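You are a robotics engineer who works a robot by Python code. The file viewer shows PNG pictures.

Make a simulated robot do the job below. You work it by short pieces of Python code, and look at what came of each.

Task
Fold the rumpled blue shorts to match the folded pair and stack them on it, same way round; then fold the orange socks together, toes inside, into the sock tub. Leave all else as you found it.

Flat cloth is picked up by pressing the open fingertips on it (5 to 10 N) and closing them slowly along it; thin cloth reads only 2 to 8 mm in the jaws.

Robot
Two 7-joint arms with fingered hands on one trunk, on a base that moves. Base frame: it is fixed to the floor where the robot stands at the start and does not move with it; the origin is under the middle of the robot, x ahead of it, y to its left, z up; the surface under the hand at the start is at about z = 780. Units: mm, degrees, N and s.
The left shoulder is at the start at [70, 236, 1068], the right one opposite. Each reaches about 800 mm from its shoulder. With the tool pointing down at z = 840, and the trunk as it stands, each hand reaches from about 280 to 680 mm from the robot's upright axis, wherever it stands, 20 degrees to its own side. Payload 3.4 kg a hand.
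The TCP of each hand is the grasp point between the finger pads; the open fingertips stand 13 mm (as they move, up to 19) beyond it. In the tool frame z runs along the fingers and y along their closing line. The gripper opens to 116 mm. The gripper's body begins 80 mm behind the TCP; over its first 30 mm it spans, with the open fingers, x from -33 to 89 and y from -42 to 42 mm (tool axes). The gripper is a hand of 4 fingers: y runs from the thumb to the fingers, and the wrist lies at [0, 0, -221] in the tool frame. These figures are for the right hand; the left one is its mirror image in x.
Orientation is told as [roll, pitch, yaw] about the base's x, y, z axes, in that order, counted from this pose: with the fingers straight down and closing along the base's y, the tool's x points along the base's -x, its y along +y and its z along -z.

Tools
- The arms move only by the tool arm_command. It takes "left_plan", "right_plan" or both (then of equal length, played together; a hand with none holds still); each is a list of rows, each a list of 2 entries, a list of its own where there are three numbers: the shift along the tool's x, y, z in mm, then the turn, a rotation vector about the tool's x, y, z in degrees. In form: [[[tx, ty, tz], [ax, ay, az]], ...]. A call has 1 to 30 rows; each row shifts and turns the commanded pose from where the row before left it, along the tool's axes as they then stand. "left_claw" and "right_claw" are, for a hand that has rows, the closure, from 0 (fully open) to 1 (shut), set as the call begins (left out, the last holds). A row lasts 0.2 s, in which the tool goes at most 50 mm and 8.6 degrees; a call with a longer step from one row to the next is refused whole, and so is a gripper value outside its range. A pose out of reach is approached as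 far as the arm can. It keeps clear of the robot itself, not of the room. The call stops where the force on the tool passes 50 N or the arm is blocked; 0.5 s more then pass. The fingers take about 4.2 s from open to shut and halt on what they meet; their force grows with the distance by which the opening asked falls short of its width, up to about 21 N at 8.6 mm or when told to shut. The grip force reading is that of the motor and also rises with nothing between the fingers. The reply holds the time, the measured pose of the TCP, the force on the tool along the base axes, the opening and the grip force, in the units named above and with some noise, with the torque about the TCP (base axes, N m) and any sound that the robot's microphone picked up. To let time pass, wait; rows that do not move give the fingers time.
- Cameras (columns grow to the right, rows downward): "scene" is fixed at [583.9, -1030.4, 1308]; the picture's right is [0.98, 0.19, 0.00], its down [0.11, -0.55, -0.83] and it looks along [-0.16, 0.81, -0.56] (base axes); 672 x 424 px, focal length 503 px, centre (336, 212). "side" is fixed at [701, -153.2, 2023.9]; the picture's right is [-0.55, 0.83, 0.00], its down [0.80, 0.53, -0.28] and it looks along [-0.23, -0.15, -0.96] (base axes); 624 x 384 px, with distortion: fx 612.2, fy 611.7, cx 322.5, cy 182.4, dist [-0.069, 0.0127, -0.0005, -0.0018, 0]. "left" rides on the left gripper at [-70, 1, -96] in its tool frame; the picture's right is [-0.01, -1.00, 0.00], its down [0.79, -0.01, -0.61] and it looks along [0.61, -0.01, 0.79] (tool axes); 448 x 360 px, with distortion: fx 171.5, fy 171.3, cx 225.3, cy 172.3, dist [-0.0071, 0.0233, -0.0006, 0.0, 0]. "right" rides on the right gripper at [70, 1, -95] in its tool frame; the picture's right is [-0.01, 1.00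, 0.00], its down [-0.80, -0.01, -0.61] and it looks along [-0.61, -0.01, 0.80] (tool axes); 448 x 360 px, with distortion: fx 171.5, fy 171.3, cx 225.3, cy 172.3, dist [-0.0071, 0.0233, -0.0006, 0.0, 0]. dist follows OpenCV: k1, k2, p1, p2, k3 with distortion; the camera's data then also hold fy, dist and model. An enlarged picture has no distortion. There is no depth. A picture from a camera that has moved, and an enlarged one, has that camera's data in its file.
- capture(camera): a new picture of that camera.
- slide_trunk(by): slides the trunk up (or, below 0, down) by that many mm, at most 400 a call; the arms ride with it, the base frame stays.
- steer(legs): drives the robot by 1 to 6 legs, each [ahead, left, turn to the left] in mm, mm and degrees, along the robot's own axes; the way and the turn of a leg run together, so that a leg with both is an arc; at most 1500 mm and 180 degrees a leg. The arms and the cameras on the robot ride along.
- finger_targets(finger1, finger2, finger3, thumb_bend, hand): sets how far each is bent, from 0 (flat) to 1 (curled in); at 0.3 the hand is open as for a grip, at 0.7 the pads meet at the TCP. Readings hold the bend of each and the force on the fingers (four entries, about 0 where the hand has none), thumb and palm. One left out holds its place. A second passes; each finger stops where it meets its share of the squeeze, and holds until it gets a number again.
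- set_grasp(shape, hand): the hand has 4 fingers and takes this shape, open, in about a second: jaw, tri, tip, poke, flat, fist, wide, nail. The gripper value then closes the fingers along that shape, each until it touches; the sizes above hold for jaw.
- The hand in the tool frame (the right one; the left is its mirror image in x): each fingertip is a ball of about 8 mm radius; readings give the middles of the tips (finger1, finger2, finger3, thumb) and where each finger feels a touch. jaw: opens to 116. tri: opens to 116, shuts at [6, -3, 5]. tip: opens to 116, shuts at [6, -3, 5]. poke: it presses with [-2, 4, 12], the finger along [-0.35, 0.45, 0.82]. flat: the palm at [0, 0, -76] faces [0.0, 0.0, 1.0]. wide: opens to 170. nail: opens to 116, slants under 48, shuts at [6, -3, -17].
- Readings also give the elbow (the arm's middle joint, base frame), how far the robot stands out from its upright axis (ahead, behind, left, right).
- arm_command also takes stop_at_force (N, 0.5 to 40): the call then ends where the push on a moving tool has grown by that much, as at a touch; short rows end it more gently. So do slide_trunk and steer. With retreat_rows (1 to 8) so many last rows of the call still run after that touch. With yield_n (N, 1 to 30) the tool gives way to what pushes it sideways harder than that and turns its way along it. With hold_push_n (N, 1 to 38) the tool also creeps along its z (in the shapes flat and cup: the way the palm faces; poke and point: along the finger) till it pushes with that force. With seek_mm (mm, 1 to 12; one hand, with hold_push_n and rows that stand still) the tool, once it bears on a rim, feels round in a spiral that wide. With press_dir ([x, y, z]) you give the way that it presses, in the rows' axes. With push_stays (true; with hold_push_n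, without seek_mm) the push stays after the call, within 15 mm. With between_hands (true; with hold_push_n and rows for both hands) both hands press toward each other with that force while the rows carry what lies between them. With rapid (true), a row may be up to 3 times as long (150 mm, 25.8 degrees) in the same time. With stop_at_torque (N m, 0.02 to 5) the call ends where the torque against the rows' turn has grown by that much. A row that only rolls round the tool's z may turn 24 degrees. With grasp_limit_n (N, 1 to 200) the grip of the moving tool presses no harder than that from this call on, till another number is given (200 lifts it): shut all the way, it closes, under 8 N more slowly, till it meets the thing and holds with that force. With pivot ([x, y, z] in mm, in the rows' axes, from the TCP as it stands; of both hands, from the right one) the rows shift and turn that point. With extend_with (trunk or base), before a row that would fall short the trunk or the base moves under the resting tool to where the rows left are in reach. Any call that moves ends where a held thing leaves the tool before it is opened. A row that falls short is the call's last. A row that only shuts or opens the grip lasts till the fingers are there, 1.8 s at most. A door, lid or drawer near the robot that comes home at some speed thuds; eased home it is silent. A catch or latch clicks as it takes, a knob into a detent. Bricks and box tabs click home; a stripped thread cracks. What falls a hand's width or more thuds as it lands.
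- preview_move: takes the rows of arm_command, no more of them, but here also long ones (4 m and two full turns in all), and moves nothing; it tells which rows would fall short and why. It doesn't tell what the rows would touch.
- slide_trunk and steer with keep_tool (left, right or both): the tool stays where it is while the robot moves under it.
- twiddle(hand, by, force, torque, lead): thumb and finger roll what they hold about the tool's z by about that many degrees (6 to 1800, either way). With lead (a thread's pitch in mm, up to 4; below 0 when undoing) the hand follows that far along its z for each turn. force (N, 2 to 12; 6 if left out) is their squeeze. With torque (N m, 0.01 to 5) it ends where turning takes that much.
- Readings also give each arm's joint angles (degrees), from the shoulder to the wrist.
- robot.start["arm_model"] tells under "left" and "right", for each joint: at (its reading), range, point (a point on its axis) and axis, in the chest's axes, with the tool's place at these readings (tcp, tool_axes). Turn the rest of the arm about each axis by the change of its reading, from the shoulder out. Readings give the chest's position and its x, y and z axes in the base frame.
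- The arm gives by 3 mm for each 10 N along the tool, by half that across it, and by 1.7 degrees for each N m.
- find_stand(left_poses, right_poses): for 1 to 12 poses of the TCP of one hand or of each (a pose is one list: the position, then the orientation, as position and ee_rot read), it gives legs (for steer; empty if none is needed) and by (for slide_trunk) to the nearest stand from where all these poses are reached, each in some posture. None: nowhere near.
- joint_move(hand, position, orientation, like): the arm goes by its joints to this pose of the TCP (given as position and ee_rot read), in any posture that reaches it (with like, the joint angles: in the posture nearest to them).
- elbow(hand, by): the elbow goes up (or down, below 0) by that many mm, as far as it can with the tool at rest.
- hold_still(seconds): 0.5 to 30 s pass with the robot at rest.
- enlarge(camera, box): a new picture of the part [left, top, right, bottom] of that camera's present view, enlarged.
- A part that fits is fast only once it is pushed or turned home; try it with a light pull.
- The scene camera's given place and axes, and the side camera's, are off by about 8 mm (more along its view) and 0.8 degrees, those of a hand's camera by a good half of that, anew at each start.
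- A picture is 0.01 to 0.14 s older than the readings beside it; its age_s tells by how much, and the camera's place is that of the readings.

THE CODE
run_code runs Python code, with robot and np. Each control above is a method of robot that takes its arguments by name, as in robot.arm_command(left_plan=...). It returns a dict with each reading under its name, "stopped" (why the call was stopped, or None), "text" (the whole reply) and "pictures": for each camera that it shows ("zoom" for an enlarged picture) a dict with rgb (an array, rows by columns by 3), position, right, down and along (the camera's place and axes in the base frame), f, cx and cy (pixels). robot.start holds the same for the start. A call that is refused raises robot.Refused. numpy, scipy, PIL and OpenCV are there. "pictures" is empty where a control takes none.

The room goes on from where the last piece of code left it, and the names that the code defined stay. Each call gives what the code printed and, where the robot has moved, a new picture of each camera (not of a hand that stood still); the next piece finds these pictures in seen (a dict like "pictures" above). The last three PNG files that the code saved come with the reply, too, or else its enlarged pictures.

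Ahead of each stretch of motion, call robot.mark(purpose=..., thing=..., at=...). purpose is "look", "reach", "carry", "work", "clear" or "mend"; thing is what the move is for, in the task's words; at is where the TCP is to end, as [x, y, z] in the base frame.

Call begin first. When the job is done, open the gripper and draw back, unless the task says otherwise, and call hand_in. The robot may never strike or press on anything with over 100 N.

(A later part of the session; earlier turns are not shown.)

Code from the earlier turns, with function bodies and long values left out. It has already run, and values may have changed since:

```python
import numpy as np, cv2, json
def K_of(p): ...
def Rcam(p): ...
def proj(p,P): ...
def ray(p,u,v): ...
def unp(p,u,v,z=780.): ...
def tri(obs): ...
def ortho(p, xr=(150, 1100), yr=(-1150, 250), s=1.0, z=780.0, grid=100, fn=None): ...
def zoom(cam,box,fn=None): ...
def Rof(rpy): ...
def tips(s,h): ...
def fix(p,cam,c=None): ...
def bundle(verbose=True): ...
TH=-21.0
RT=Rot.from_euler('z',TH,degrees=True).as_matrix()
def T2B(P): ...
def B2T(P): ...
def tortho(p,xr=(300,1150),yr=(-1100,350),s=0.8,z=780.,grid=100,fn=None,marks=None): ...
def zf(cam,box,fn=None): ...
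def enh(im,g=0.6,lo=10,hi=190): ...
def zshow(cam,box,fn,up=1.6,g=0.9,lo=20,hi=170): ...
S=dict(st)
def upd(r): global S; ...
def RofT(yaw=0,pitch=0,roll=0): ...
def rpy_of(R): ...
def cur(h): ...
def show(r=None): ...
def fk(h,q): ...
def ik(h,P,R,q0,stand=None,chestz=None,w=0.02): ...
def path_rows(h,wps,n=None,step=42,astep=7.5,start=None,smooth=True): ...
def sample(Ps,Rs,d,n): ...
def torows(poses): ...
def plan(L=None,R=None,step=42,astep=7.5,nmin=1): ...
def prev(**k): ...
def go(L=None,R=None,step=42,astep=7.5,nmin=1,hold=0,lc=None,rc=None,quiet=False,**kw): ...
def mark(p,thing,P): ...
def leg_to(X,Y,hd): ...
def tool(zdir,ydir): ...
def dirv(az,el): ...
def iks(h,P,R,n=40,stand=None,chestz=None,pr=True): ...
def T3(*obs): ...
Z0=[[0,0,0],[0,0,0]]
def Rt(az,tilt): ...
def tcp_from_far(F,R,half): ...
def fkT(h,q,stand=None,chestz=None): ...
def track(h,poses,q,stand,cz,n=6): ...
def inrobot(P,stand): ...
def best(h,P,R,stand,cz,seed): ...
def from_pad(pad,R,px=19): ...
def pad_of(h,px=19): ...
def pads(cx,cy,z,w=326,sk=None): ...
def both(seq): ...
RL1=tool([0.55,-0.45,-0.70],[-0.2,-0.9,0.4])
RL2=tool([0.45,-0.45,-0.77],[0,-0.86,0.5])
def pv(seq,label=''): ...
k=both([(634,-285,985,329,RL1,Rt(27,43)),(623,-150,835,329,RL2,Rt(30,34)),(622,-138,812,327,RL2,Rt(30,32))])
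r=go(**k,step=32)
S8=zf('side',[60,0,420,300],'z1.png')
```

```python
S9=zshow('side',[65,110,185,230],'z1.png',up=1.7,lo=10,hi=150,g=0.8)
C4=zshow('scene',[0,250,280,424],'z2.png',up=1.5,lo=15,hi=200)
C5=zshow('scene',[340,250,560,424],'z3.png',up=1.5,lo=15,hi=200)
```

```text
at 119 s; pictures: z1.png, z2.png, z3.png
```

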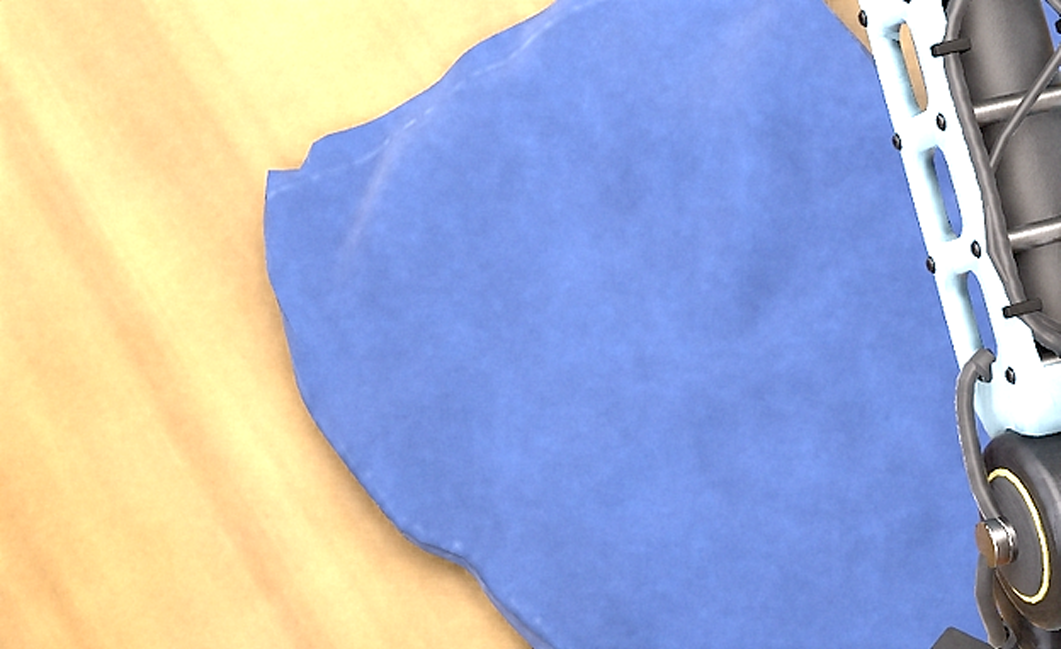

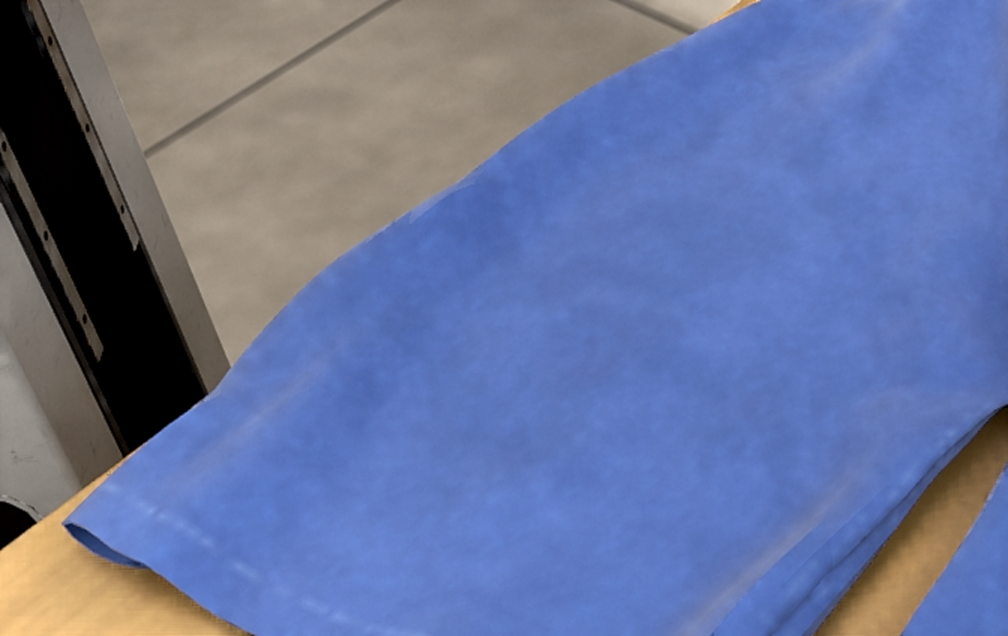

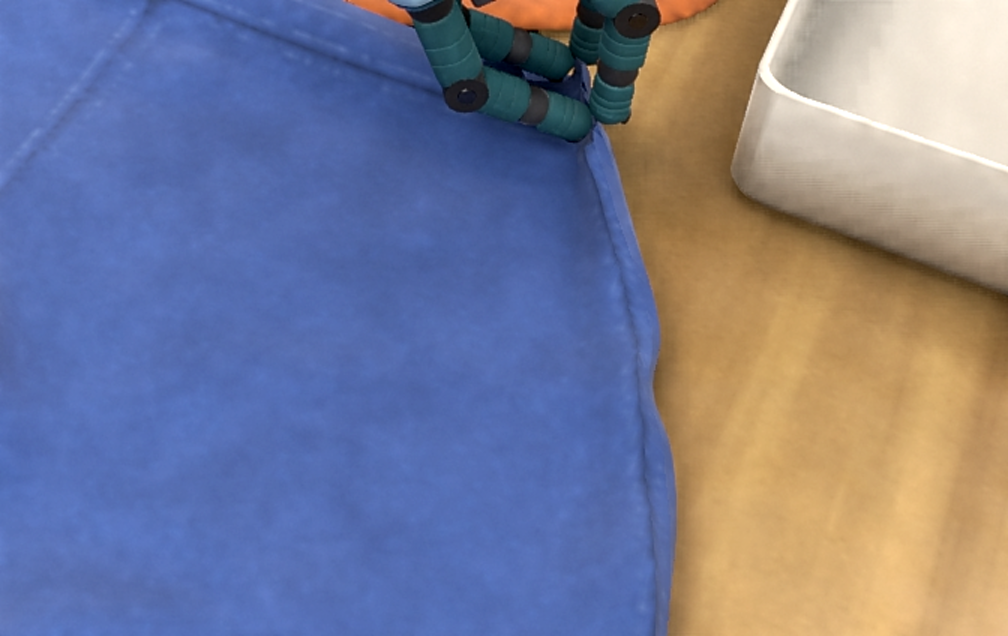

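```python
RS=Rt(-15,24);r_=RT.T@RS
half=8+0.5*116*(1-0.45)
near=np.array([889,-546,805.])
Pn=near+half*r_[:,1]-5*r_[:,2];print(Pn.round())
k=dict(R=[([790,-170,870],Rt(25,34)),([860,-440,885],Rt(0,30)),(Pn+[0,5,20],RS),(Pn,RS)],step=36)
r=prev(**k)
if 'short' not in r['text']:
    mark('clear','far waist corner of the shorts',[790,-170,870])
    r=upd(robot.arm_command(right_plan=[Z0]*3,right_claw=0.72))
    r=go(R=k['R'][:1],step=25,quiet=True)
    mark('reach','far hem corner of the shorts',Pn)
    r=go(R=k['R'][1:],step=36,rc=0.45)
    R7=zshow('right',[60,40,330,260],'z1.png',up=2.0,lo=20,hi=255,g=1.0)
    S8=zf('side',[60,0,420,300]);tortho(S8,xr=(330,1050),yr=(-750,0),s=1.3,fn='o1.png',z=784,grid=50)
```

```text
[ 922. -555.  826.]
14 rows: every row is in reach
right fingertips at the last pose, as now bent (base frame): [[685.0, -840.0, 825.0], [663.0, -871.0, 826.0], [651.0, -862.0, 820.0], [673.0, -832.0, 819.0]]
t 128.6 robot T [  90. -405.] 45.1 chest z 1011.7
left T [ 439.5 -154.3  808.4] rpyT [  33.    22.9 -166. ] F [ 0.5 -1.1 -0.3] w 0.0 gf 20.7 ff [0.0, 0.1, 0.1, 0.0, 0.1, 0.0] q [99.5, 30.4, -105.8, 106.9, -70.1, 39.6, 118.5] el [  66.   67. 1045.]
right T [ 921.9 -555.3  825.5] rpyT [  23.9    0.  -105.2] F [-0.3  0.4  0.1] w 63.0 gf 0.2 ff [0.0, 0.0, 0.0, 0.0, 0.0, 0.0] q [-46.5, 107.6, 32.2, 61.0, 91.0, -65.0, 46.3] el [ 549. -642. 1061.]
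at 130 s; pictures: scene, right, side, z1.png, o1.png
```

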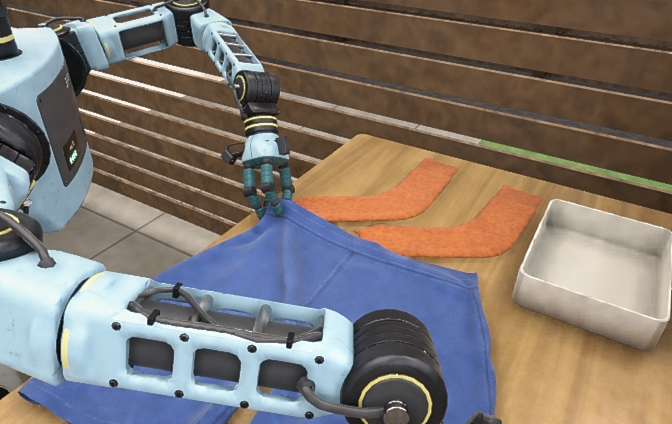

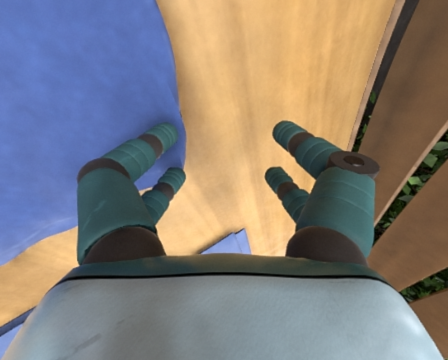

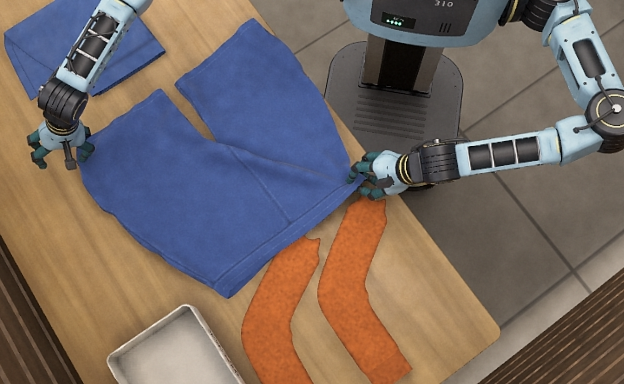

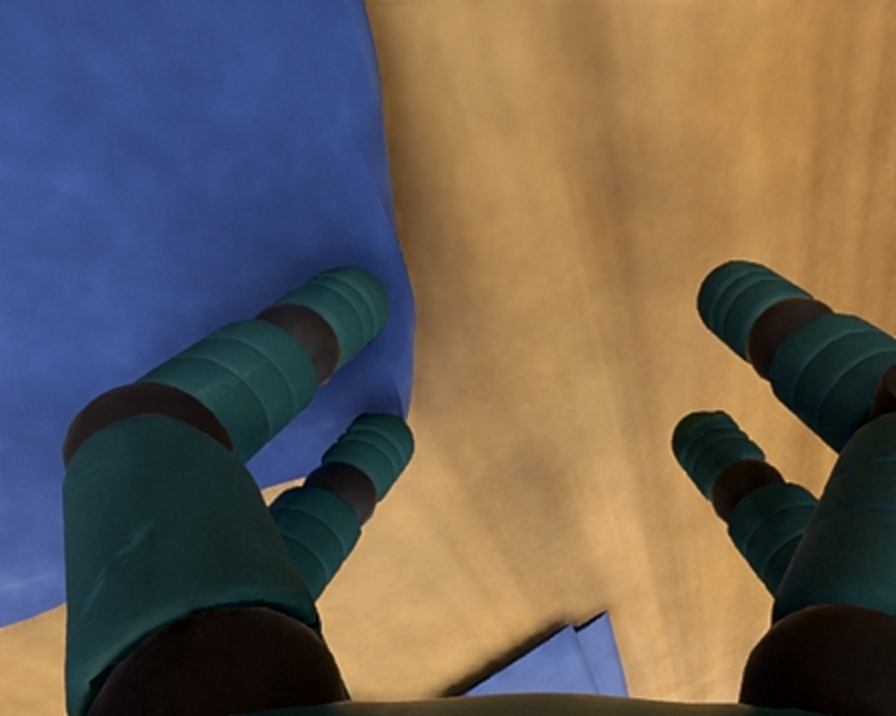

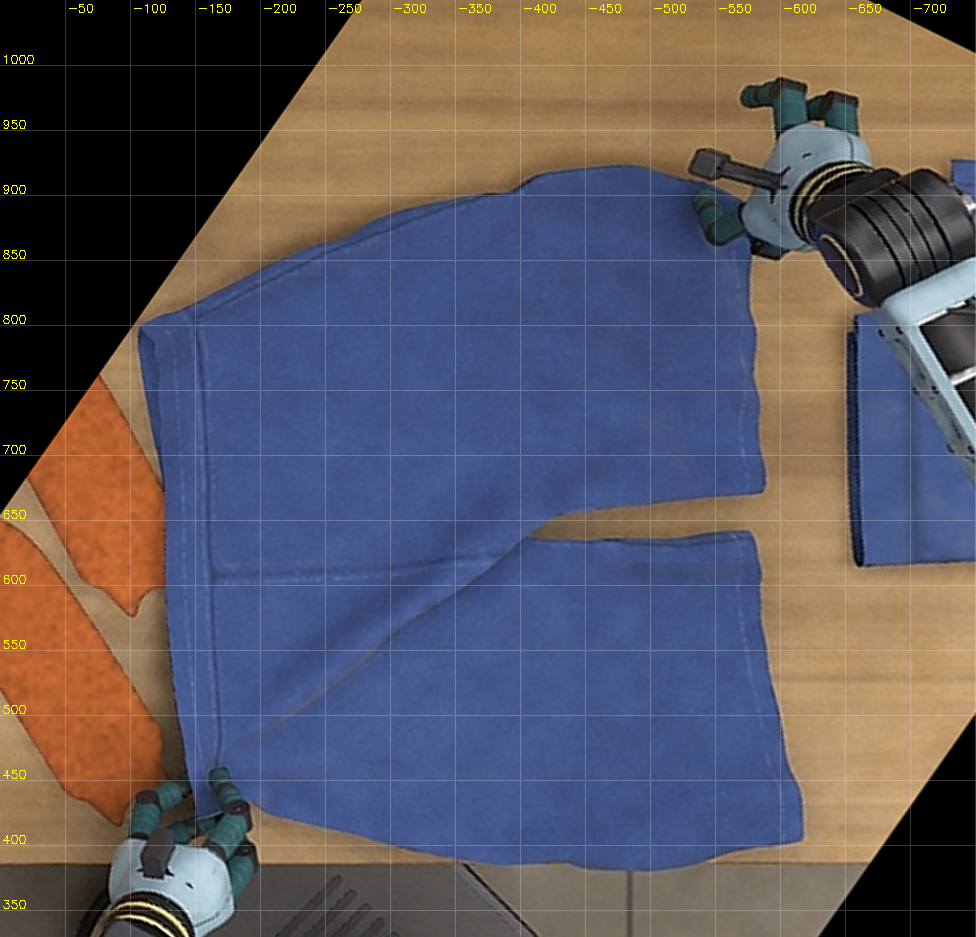

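```python
def down_dir(h): return (cur(h)[1].T@np.array([0,0,-1.])).round(4).tolist()
p=B2T(cur('right')[0])
mark('work','smooth the far leg of the shorts',p+[40,3,-14])
r=go(R=[(p+[-2,0,-11],None)],step=12,quiet=True)
r=upd(robot.arm_command(right_plan=[Z0]*3,hold_push_n=4,press_dir=down_dir('right')));show(r)
print(B2T(tips(S,'right')).round(1))
p=B2T(cur('right')[0])
r=go(R=[(p+[40,3,0],None)],step=8,hold_push_n=3.5,press_dir=down_dir('right'))
R7=zshow('right',[60,40,330,260],'z1.png',up=2.0,lo=20,hi=255,g=1.0)
S8=zf('side',[60,0,420,300]);tortho(S8,xr=(330,1050),yr=(-750,0),s=1.3,fn='o1.png',z=784,grid=50)
```

```text
t 133.0 robot T [  90. -405.] 45.1 chest z 1011.7
left T [ 439.5 -154.3  808.3] rpyT [  33.    22.8 -166. ] F [ 0.3 -1.2 -0.4] w 0.0 gf 21.0 ff [0.0, 0.0, 0.1, 0.0, 0.0, 0.1] q [99.5, 30.3, -105.8, 106.9, -70.1, 39.7, 118.5] el [  66.   67. 1045.]
right T [ 919.8 -555.1  813.1] rpyT [  23.9    0.  -105.2] F [-0.6  0.4  2. ] w 62.8 gf 0.1 ff [0.0, 0.1, 0.1, 0.0, 0.1, 0.0] q [-47.5, 107.1, 31.7, 62.0, 90.7, -63.4, 47.3] el [ 549. -643. 1058.]
[[ 962.4 -547.4  825. ]
 [ 950.7 -583.1  825.7]
 [ 882.3 -564.2  793.1]
 [ 892.4 -528.4  792.7]]
t 135.2 robot T [  90. -405.] 45.1 chest z 1011.7
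left T [ 439.4 -154.5  808.4] rpyT [  33.    22.9 -166. ] F [ 0.8 -1.1 -0.7] w 0.0 gf 20.8 ff [0.0, 0.0, 0.0, 0.1, 0.1, 0.0] q [99.5, 30.2, -105.8, 106.9, -70.1, 39.7, 118.6] el [  66.   67. 1046.]
right T [ 959.2 -551.8  812.7] rpyT [  23.7    0.  -105.1] F [-2.3  1.   2. ] w 64.3 gf 0.0 ff [0.0, 0.0, 0.1, 0.0, 0.0, 0.0] q [-66.6, 119.1, 38.5, 38.1, 108.2, -60.6, 34.2] el [ 571. -582. 1050.]
at 137 s; pictures: scene, right, side, z1.png, o1.png
```

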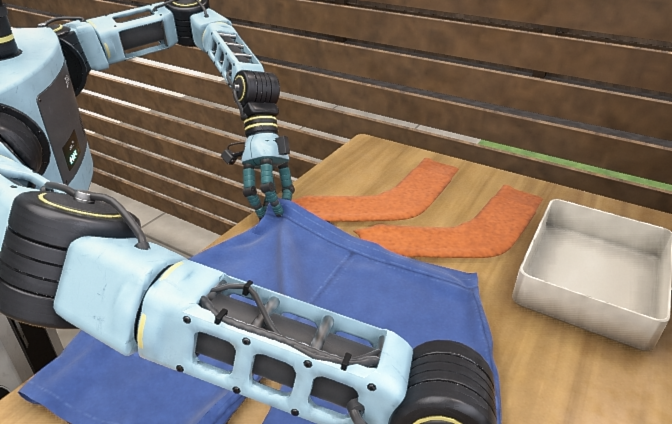

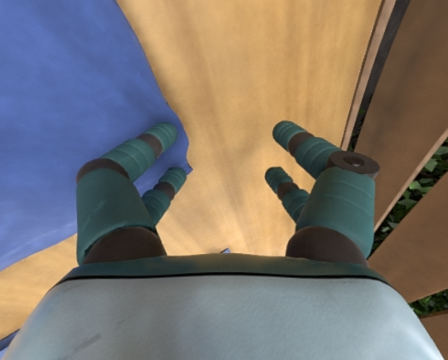

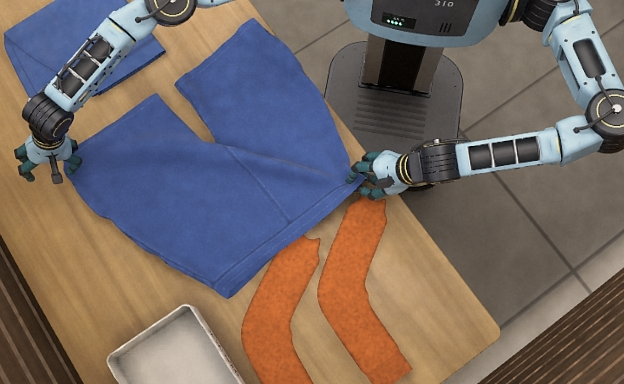

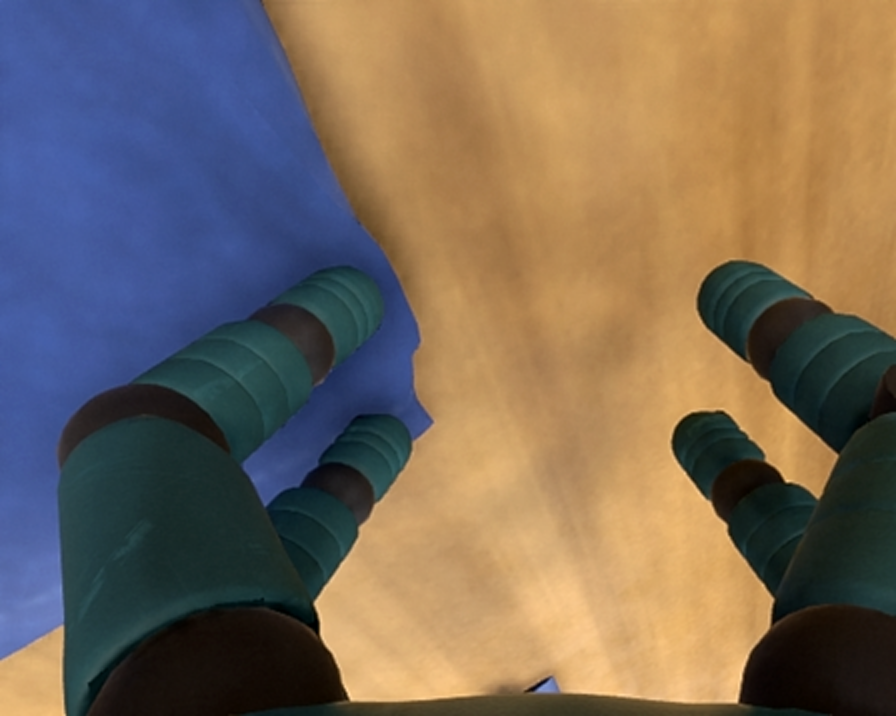

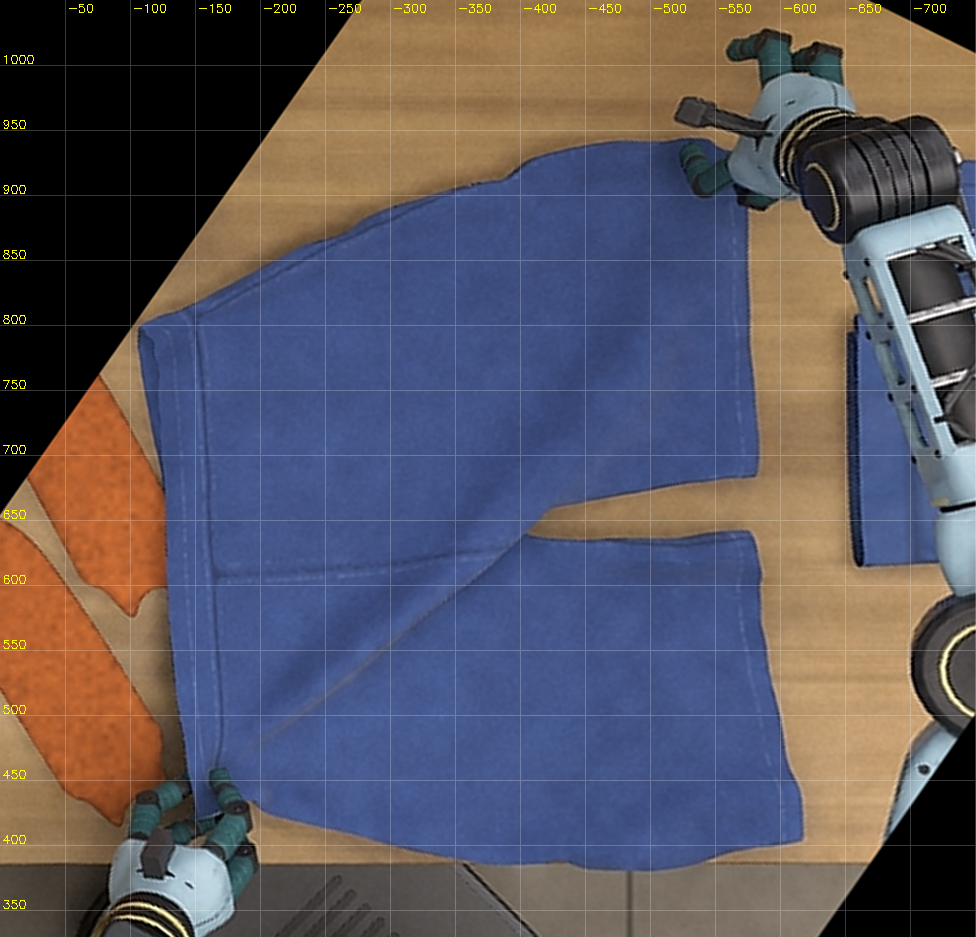

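```python
pl=B2T(cur('left')[0]);pr=B2T(cur('right')[0]);Rl0=cur('left')[1]
RLp=RofT(97)
k=dict(L=[(pl+[-22,32,28],Rl0),(pl+[-25,25,75],tool([0.25,-0.25,-0.93],[-0.55,-0.8,0])),([415,-165,900],RLp)],R=[(pr+[-8,0,30],None),(pr+[-45,5,70],None),(pr+[-120,20,95],Rt(-5,18))],step=30,astep=8)
r=prev(**k)
if 'short' not in r['text']:
    mark('clear','near waist corner of the shorts',[415,-165,900])
    up=(Rl0.T@np.array([0,0,2.])).tolist()
    r=upd(robot.arm_command(left_plan=[[up,[0,0,0]]]*3,left_claw=0.76))
    r=go(**k,lc=0.62)
    S8=zf('side',[60,0,420,300]);tortho(S8,xr=(330,1050),yr=(-750,0),s=1.3,fn='o1.png',z=784,grid=50)
```

```text
14 rows: every row is in reach
left fingertips at the last pose, as now bent (base frame): [[329.0, -283.0, 894.0], [318.0, -320.0, 894.0], [331.0, -323.0, 893.0], [338.0, -285.0, 896.0]]
right fingertips at the last pose, as now bent (base frame): [[636.0, -797.0, 914.0], [618.0, -831.0, 914.0], [551.0, -798.0, 888.0], [568.0, -764.0, 889.0]]
t 144.0 robot T [  90. -405.] 45.1 chest z 1012.0
left T [ 415.2 -165.4  900.3] rpyT [-0.1  0.2 97.1] F [ 0.2 -0.2  0.1] w 43.6 gf 0.1 ff [0.0, 0.1, 0.0, 0.1, 0.1, 0.1] q [112.5, 6.3, -94.0, 88.5, -67.6, 89.0, 43.2] el [ 151.   -7. 1116.]
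right T [ 839.1 -531.5  906.9] rpyT [ 18.6   0.1 -94.8] F [0.4 0.1 0.2] w 64.4 gf 0.0 ff [0.0, 0.0, 0.1, 0.0, 0.0, 0.1] q [-12.6, 94.4, 27.1, 82.8, 79.6, -91.1, 42.6] el [ 521. -691. 1040.]
at 144 s; pictures: scene, right, left, side, o1.png
```

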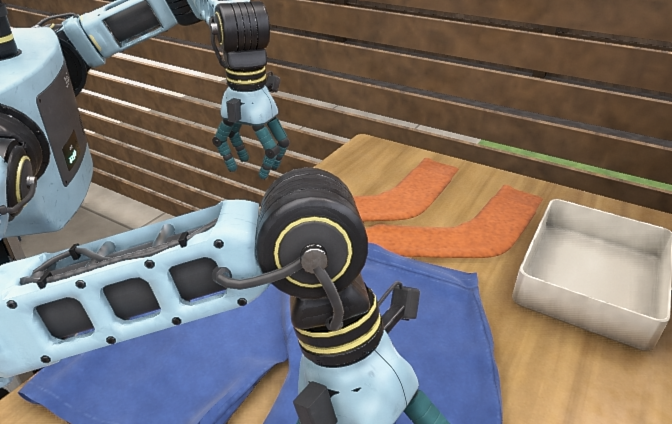

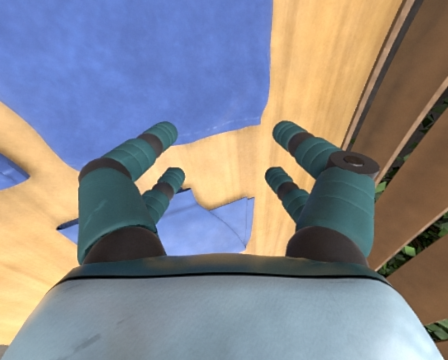

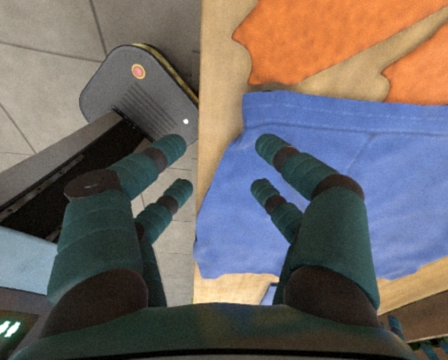

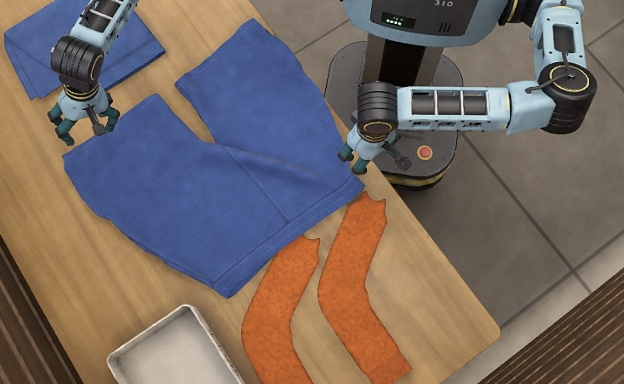

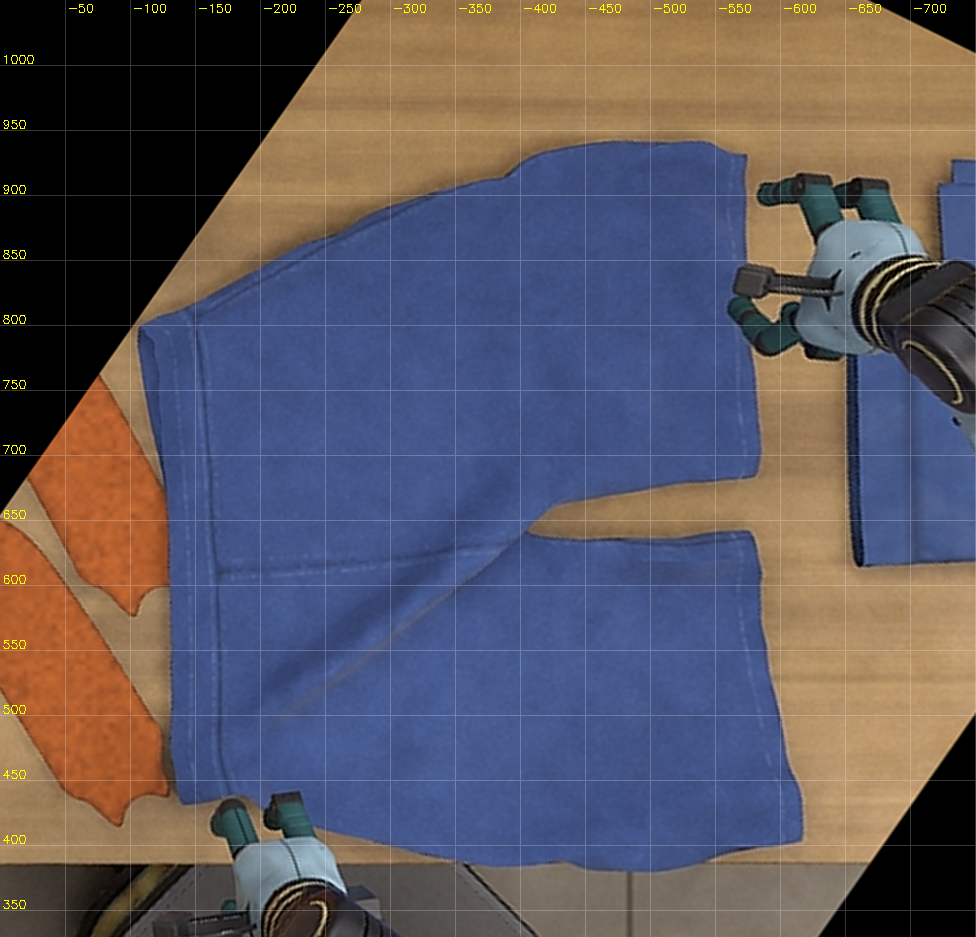

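```python
def rob2T(x,y,z):
    X,Y,hd=S['robot x, y, heading'];c=B2T([X,Y,0]);a=np.radians(hd-TH)
    return np.array([c[0]+x*np.cos(a)-y*np.sin(a),c[1]+x*np.sin(a)+y*np.cos(a),z])
P2=rob2T(400,-225,890);R2_=RofT(-85+45);print(P2.round())
for sd_ in([120,55,-100,120,110,-85,30],[100,55,-80,120,95,-95,30]):
    q2,e,el=ik('right',P2,R2_,np.array(sd_,float),w=0.02);q=np.array(S['right_joint angles'])
    tr=np.array([fkT('right',q+(q2-q)*t)[0] for t in np.linspace(0,1,11)])
    print(q2.round(),round(e,1),el.round(),tr.min(0).round(),tr.max(0).round())
q2,e,el=ik('right',P2,R2_,np.array([130,55,-110,120,115,-80,30.]),w=0.02);print(q2.round())
mark('reach','near hem corner of the shorts',P2)
try:
    r=upd(robot.joint_move(hand='right',position=T2B(P2).tolist(),orientation=rpy_of(R2_).tolist(),like=q2.tolist()));show(r)
except robot.Refused as ex: print('refused',ex)
```

```text
[ 532. -281.  890.]
[ 121.   61. -106.  119.  108.  -93.   51.] 0.0 [ 564. -583. 1087.] [ 532. -531.  853.] [ 836. -267.  909.]
[ 100.   62.  -82.  119.  102. -102.   54.] 0.0 [ 575. -575. 1043.] [ 532. -531.  853.] [ 836. -279.  909.]
[ 131.   59. -118.  119.  112.  -88.   49.]
t 147.7 robot T [  90. -405.] 45.1 chest z 1012.3
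left T [ 415.3 -165.3  899.5] rpyT [-0.   0.2 97.2] F [ 0.4 -0.9  0.3] w 43.6 gf 0.0 ff [0.0, 0.0, 0.1, 0.1, 0.0, 0.0] q [113.7, 6.0, -95.4, 88.3, -66.3, 87.9, 42.8] el [ 150.  -10. 1121.]
right T [ 532.  -280.7  890.8] rpyT [  0.1  -0.1 -40.1] F [0.5 0.9 0. ] w 64.4 gf 0.0 ff [0.1, 0.0, 0.1, 0.0, 0.0, 0.0] q [131.4, 58.9, -117.1, 119.1, 111.9, -88.5, 50.1] el [ 556. -586. 1110.]
at 148 s; pictures: scene, right, side
```

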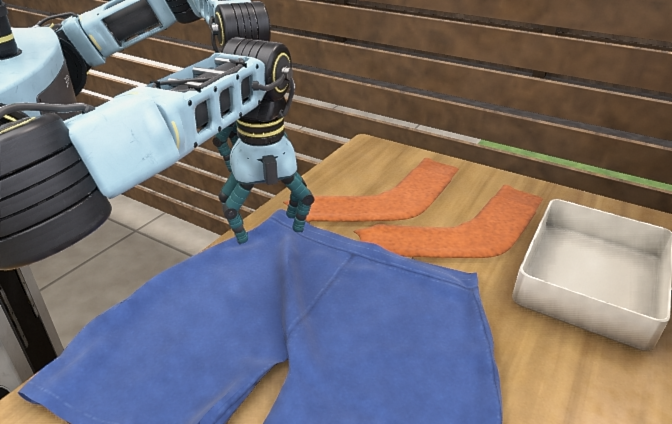

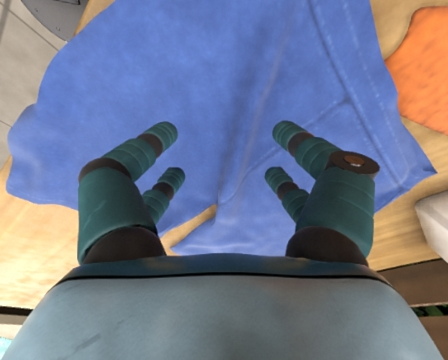

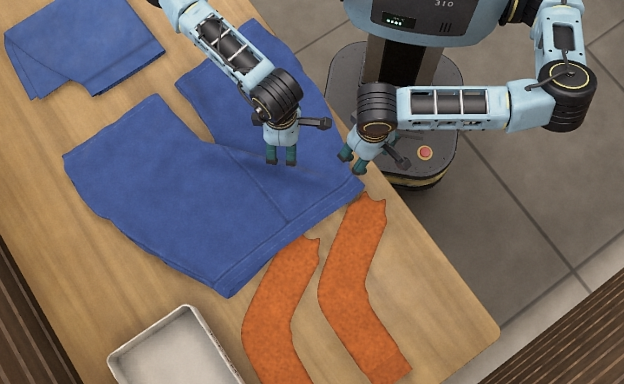

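```python
mark('reach','near hem corner of the shorts',[500,-590,890])
r=upd(robot.steer(legs=[leg_to(100,-365,0)],keep_tool='left'));show(r)
FL=zf('side',[50,0,380,310]);tortho(FL,xr=(330,1000),yr=(-700,-50),s=1.5,fn='o1.png',z=785,grid=50)
r=robot.capture(camera='left');tortho(fix(r['pictures']['left'],'left'),xr=(350,550),yr=(-300,-80),s=3.5,fn='o2.png',z=786,grid=20)
r=robot.capture(camera='right');tortho(fix(r['pictures']['right'],'right'),xr=(350,550),yr=(-700,-480),s=3.5,fn='o3.png',z=786,grid=20)
```

```text
t 154.5 robot T [  96. -365.] 0.6 chest z 1013.2
left T [ 412.8 -162.3  899.8] rpyT [-0.1 -0.2 97.4] F [ 0.1 -0.7  0.3] w 43.6 gf 0.1 ff [0.0, 0.0, 0.1, 0.0, 0.1, 0.1] q [124.8, 65.8, -101.0, 136.5, -65.4, 94.4, 77.2] el [ 282.  111. 1087.]
right T [ 501.6 -586.1  890.5] rpyT [ -0.   -0.1 -84.7] F [ 0.1 -0.2  0.2] w 64.4 gf 0.1 ff [0.0, 0.0, 0.0, 0.0, 0.1, 0.0] q [131.1, 58.9, -117.2, 119.1, 111.7, -88.5, 50.1] el [ 305. -819. 1111.]
at 155 s; pictures: scene, right, left, side, o1.png, o2.png, o3.png
```

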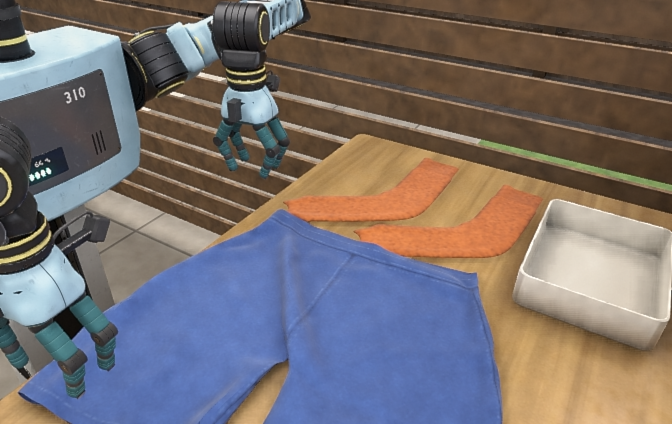

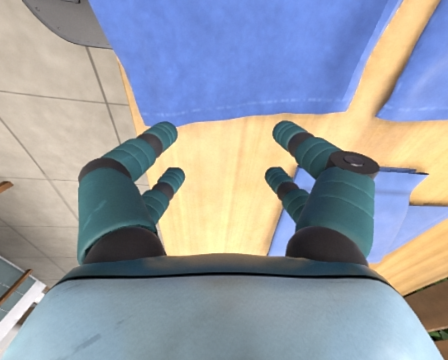

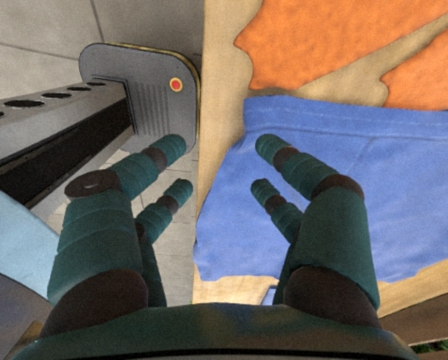

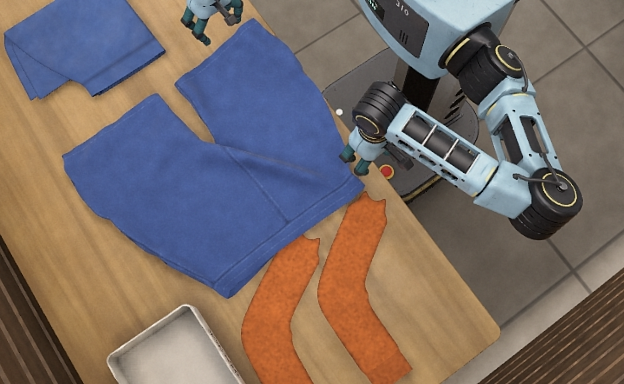

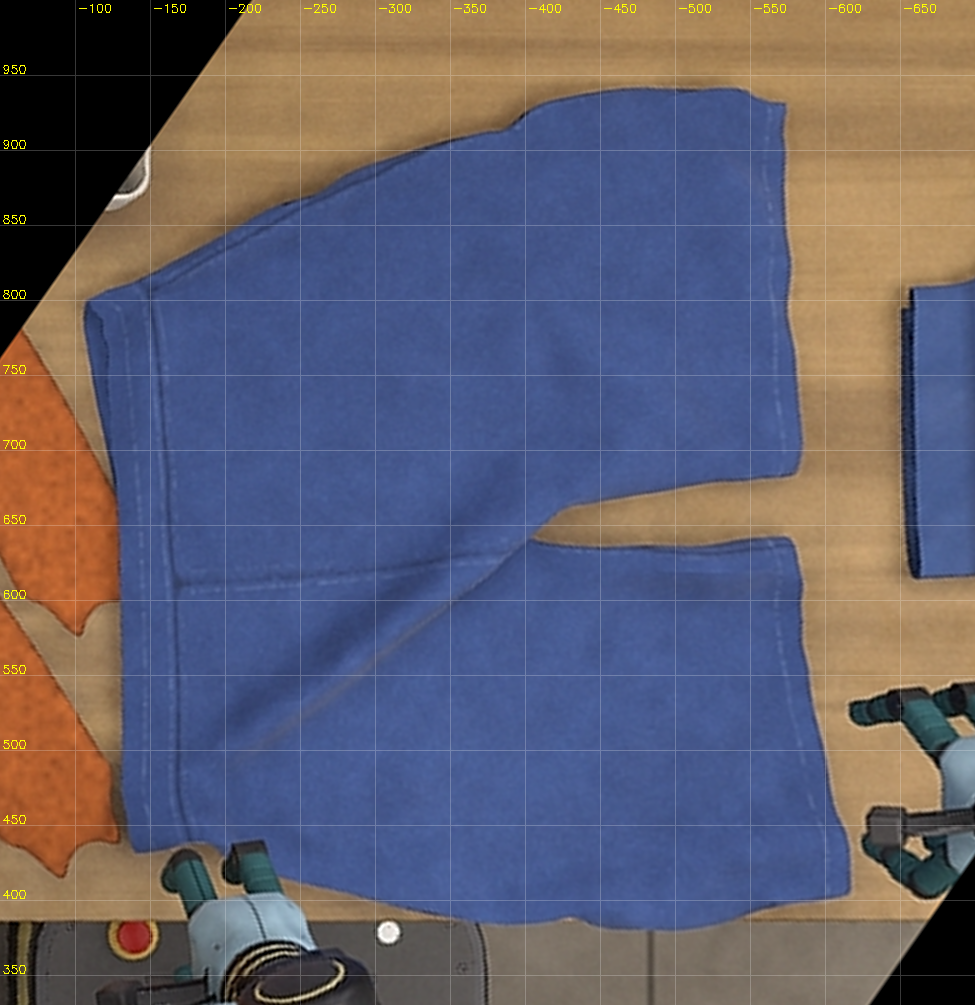

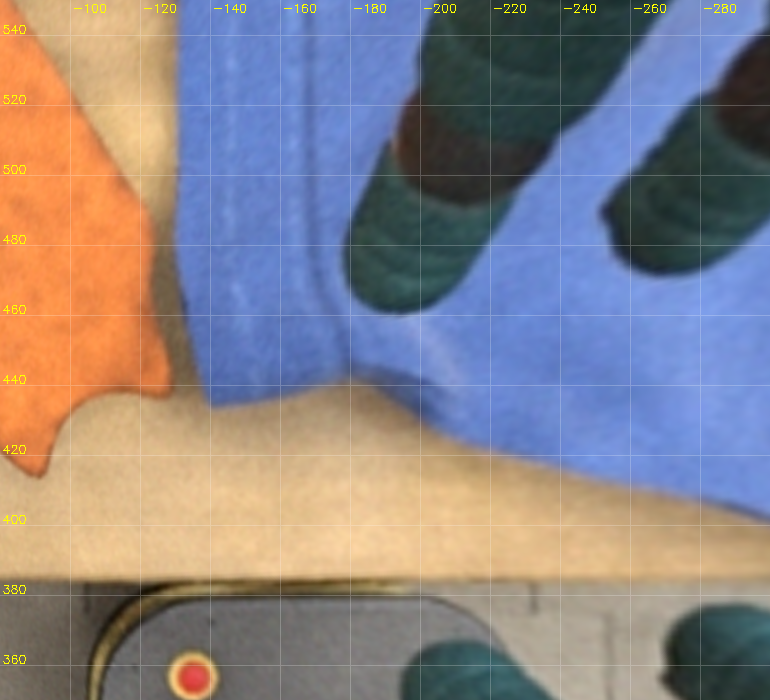

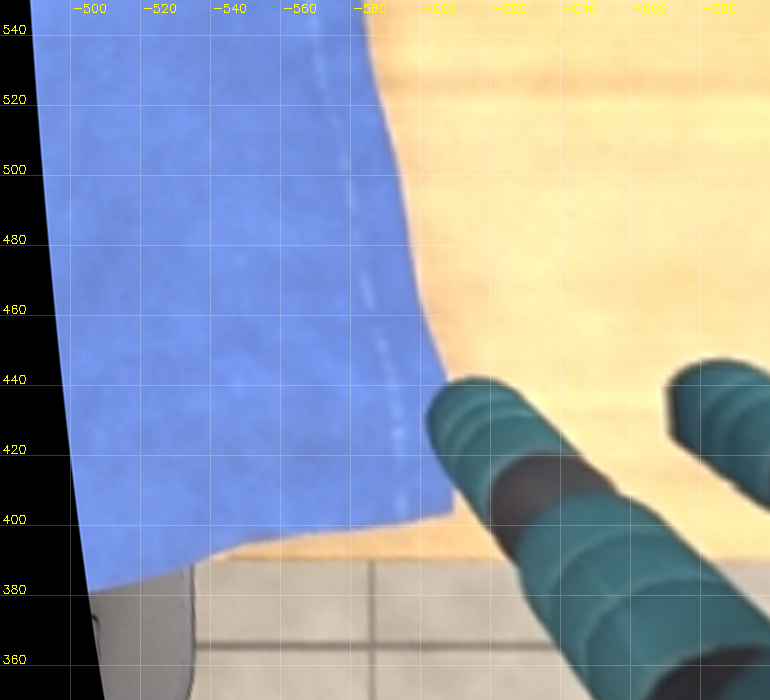

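```python
def RtL(az,tilt): return tool(dirv(az,-90+tilt),-dirv(az,tilt))
GL=np.array([442,-171.5,800.]);GR=np.array([404.5,-577,800.])
k=dict(L=[(GL+[-3,0,35],RtL(3,3)),(GL,RtL(3,3))],R=[(GR+[8,0,38],Rt(7,3)),(GR,Rt(7,3))],step=28)
r=prev(**k)
if 'short' not in r['text']:
    mark('reach','near side seam of the shorts, waist and hem',GR-[0,0,4])
    r=go(**k,lc=0.74,rc=0.74,hold=2)
    R8=zshow('right',[150,90,330,230],'z1.png',up=1.6,lo=20,hi=255,g=0.9)
    L10=zshow('left',[130,90,310,230],'z2.png',up=1.6,lo=20,hi=220,g=0.9)
```

```text
6 rows: right hand would fall short: row 5, 6 (row 5: joint 4 at its end (1 is at the shoulder); short by 9.0 mm and 0.0 degrees; the last pose is in reach with the trunk moved by -100.0 mm; with extend_with the robot looks for a place from which the rows are in reach)
left fingertips at the last pose, as now bent (base frame): [[329.0, -291.0, 793.0], [317.0, -328.0, 793.0], [374.0, -346.0, 797.0], [386.0, -310.0, 797.0]]
right fingertips at the last pose, as now bent (base frame): [[214.0, -675.0, 797.0], [204.0, -712.0, 798.0], [128.0, -693.0, 792.0], [137.0, -656.0, 792.0]]
at 155 s; pictures: scene, side
```

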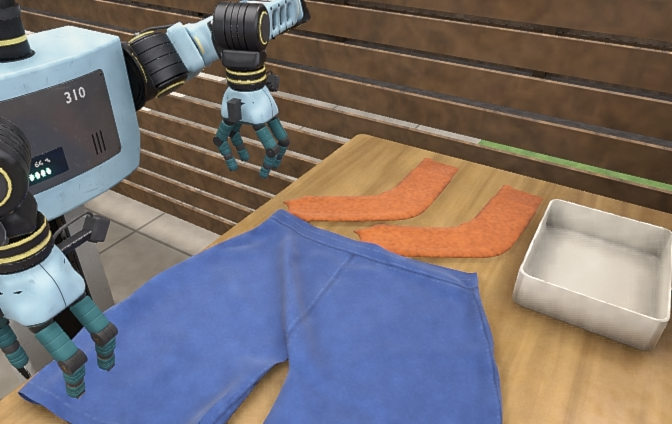

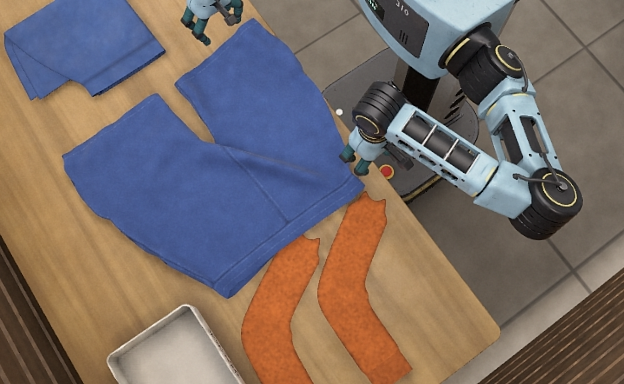

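```python
mark('reach','near side seam of the shorts, waist and hem',GR-[0,0,4])
r=upd(robot.steer(legs=[leg_to(52,-365,0.6)]));show(r)
k=dict(L=[(GL+[-10,0,35],RtL(3,3)),(GL,RtL(3,3))],R=[(GR+[8,0,38],Rt(7,3)),(GR,Rt(7,3))],step=28)
r=prev(**k)
if 'short' not in r['text']:
    r=go(**k,lc=0.74,rc=0.74,hold=2)
    R8=zshow('right',[150,90,330,230],'z1.png',up=1.6,lo=20,hi=255,g=0.9)
    L10=zshow('left',[130,90,310,230],'z2.png',up=1.6,lo=20,hi=220,g=0.9)
```

```text
t 155.8 robot T [  57. -363.] 0.6 chest z 1013.2
left T [ 366.8 -162.3  900.6] rpyT [-0.2 -0.2 97.4] F [-0.1 -0.4  0.2] w 43.6 gf 0.0 ff [0.0, 0.0, 0.0, 0.0, 0.1, 0.0] q [124.9, 65.9, -100.9, 136.6, -65.4, 94.4, 77.2] el [ 237.  111. 1087.]
right T [ 455.7 -586.2  891.5] rpyT [  0.1  -0.2 -84.7] F [0.4 0.3 0.2] w 64.4 gf 0.1 ff [0.0, 0.0, 0.1, 0.1, 0.0, 0.1] q [131.2, 59.0, -117.2, 119.2, 111.7, -88.5, 50.1] el [ 260. -820. 1111.]
5 rows: every row is in reach
left fingertips at the last pose, as now bent (base frame): [[330.0, -292.0, 793.0], [318.0, -328.0, 793.0], [375.0, -347.0, 796.0], [387.0, -311.0, 796.0]]
right fingertips at the last pose, as now bent (base frame): [[216.0, -676.0, 796.0], [205.0, -713.0, 797.0], [129.0, -693.0, 792.0], [138.0, -657.0, 792.0]]
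t 158.4 robot T [  57. -363.] 0.6 chest z 1013.3
left T [ 443.1 -171.8  799.1] rpyT [-2.8  0.  93. ] F [-0.2 -0.6  0.5] w 30.2 gf 0.0 ff [0.0, 0.0, 0.0, 0.0, 0.0, 0.0] q [109.7, 58.1, -109.4, 126.9, -86.0, 80.8, 69.5] el [ 282.   91. 1061.]
right T [ 406.4 -577.2  799. ] rpyT [  2.7   0.2 -83.2] F [0.6 0.  0.7] w 29.5 gf 0.1 ff [0.1, 0.1, 0.0, 0.0, 0.0, 0.0] q [125.1, 66.2, -124.8, 136.6, 95.4, -77.3, 59.6] el [ 246. -840. 1076.]
at 158 s; pictures: scene, right, left, side, z1.png, z2.png
```

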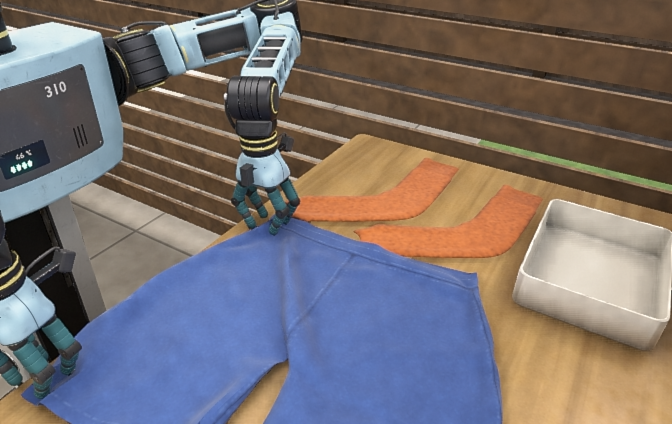

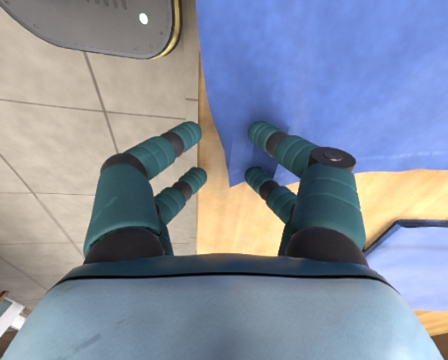

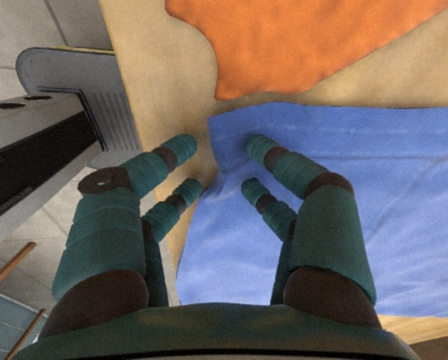

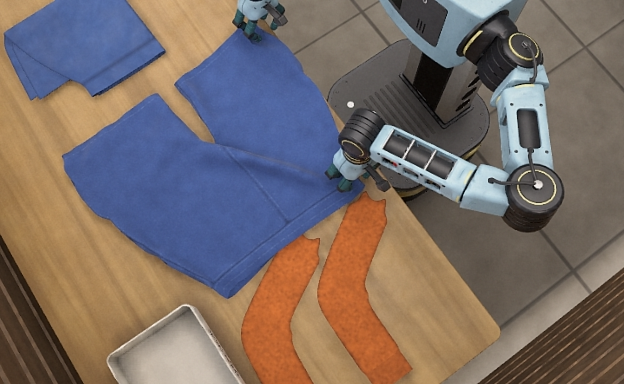

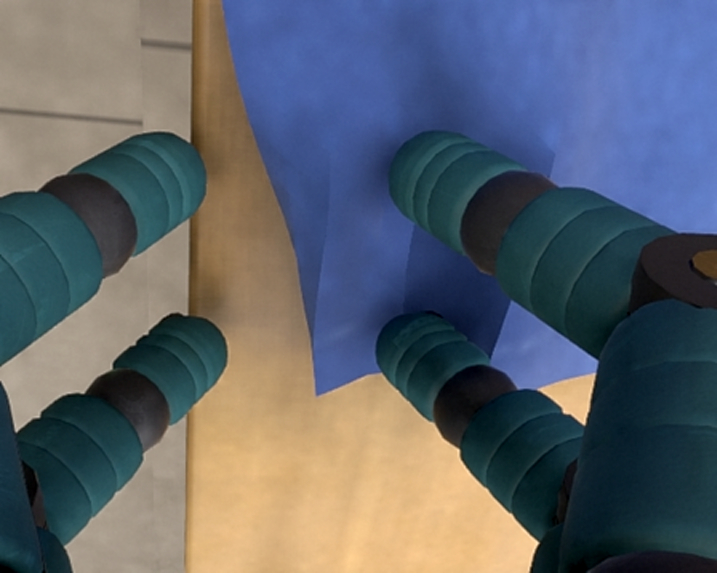

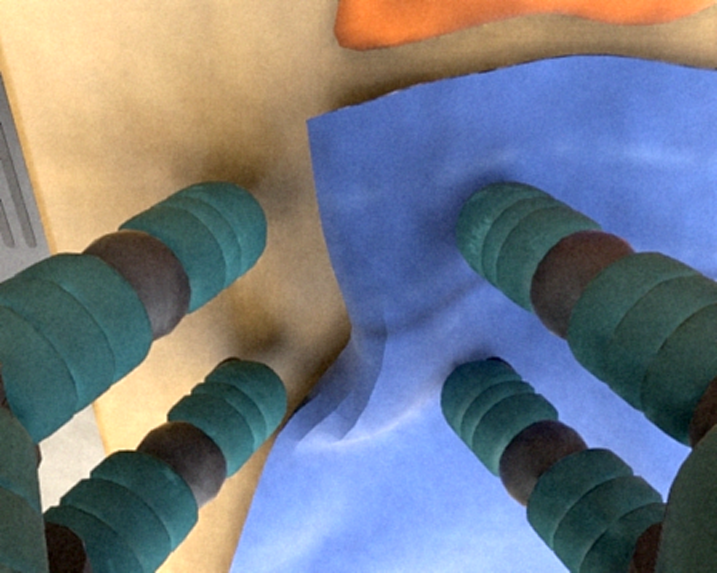

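```python
mark('work','pinch the near side seam of the shorts',GR-[0,0,4])
r=upd(robot.arm_command(left_plan=[Z0]*5,right_plan=[Z0]*5,hold_push_n=7));show(r)
r=upd(robot.arm_command(left_plan=[Z0]*6,right_plan=[Z0]*6,hold_push_n=7,left_claw=1.0,right_claw=1.0));show(r)
R8=zshow('right',[150,90,330,230],'z1.png',up=1.6,lo=20,hi=255,g=0.9)
L10=zshow('left',[130,90,310,230],'z2.png',up=1.6,lo=20,hi=220,g=0.9)
```

```text
t 160.1 robot T [  57. -363.] 0.6 chest z 1013.4
left T [ 443.3 -171.4  795.3] rpyT [-2.9  0.  93. ] F [-0.9  0.1  7.6] w 28.6 gf 0.1 ff [1.3, 1.4, 0.0, 0.0, 0.1, 0.1] q [109.1, 58.0, -109.7, 126.7, -86.8, 80.4, 69.5] el [ 283.   91. 1059.]
right T [ 406.2 -577.3  795.2] rpyT [  2.8   0.1 -83.2] F [ 0.  -0.1  7.5] w 29.0 gf 0.1 ff [0.0, 0.0, 3.6, 0.0, 0.0, 0.0] q [124.4, 66.1, -125.1, 136.5, 94.6, -76.8, 59.8] el [ 248. -840. 1075.]
t 163.1 robot T [  57. -363.] 0.6 chest z 1013.4
left T [ 443.2 -171.7  795.8] rpyT [-3.   0.2 93. ] F [-1.  -0.7  7.7] w 4.0 gf 20.5 ff [0.0, 0.0, 0.0, 0.0, 0.1, 0.1] q [109.1, 58.2, -109.6, 126.8, -86.7, 80.2, 69.4] el [ 282.   91. 1059.]
right T [ 406.7 -577.5  796.1] rpyT [  3.2   0.2 -83.2] F [ 0.4 -0.2  6.9] w 0.0 gf 20.8 ff [0.0, 0.1, 0.0, 0.1, 0.0, 0.0] q [124.5, 66.4, -125.0, 136.7, 94.3, -76.8, 59.8] el [ 247. -840. 1074.]
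at 163 s; pictures: scene, right, left, side, z1.png, z2.png
```

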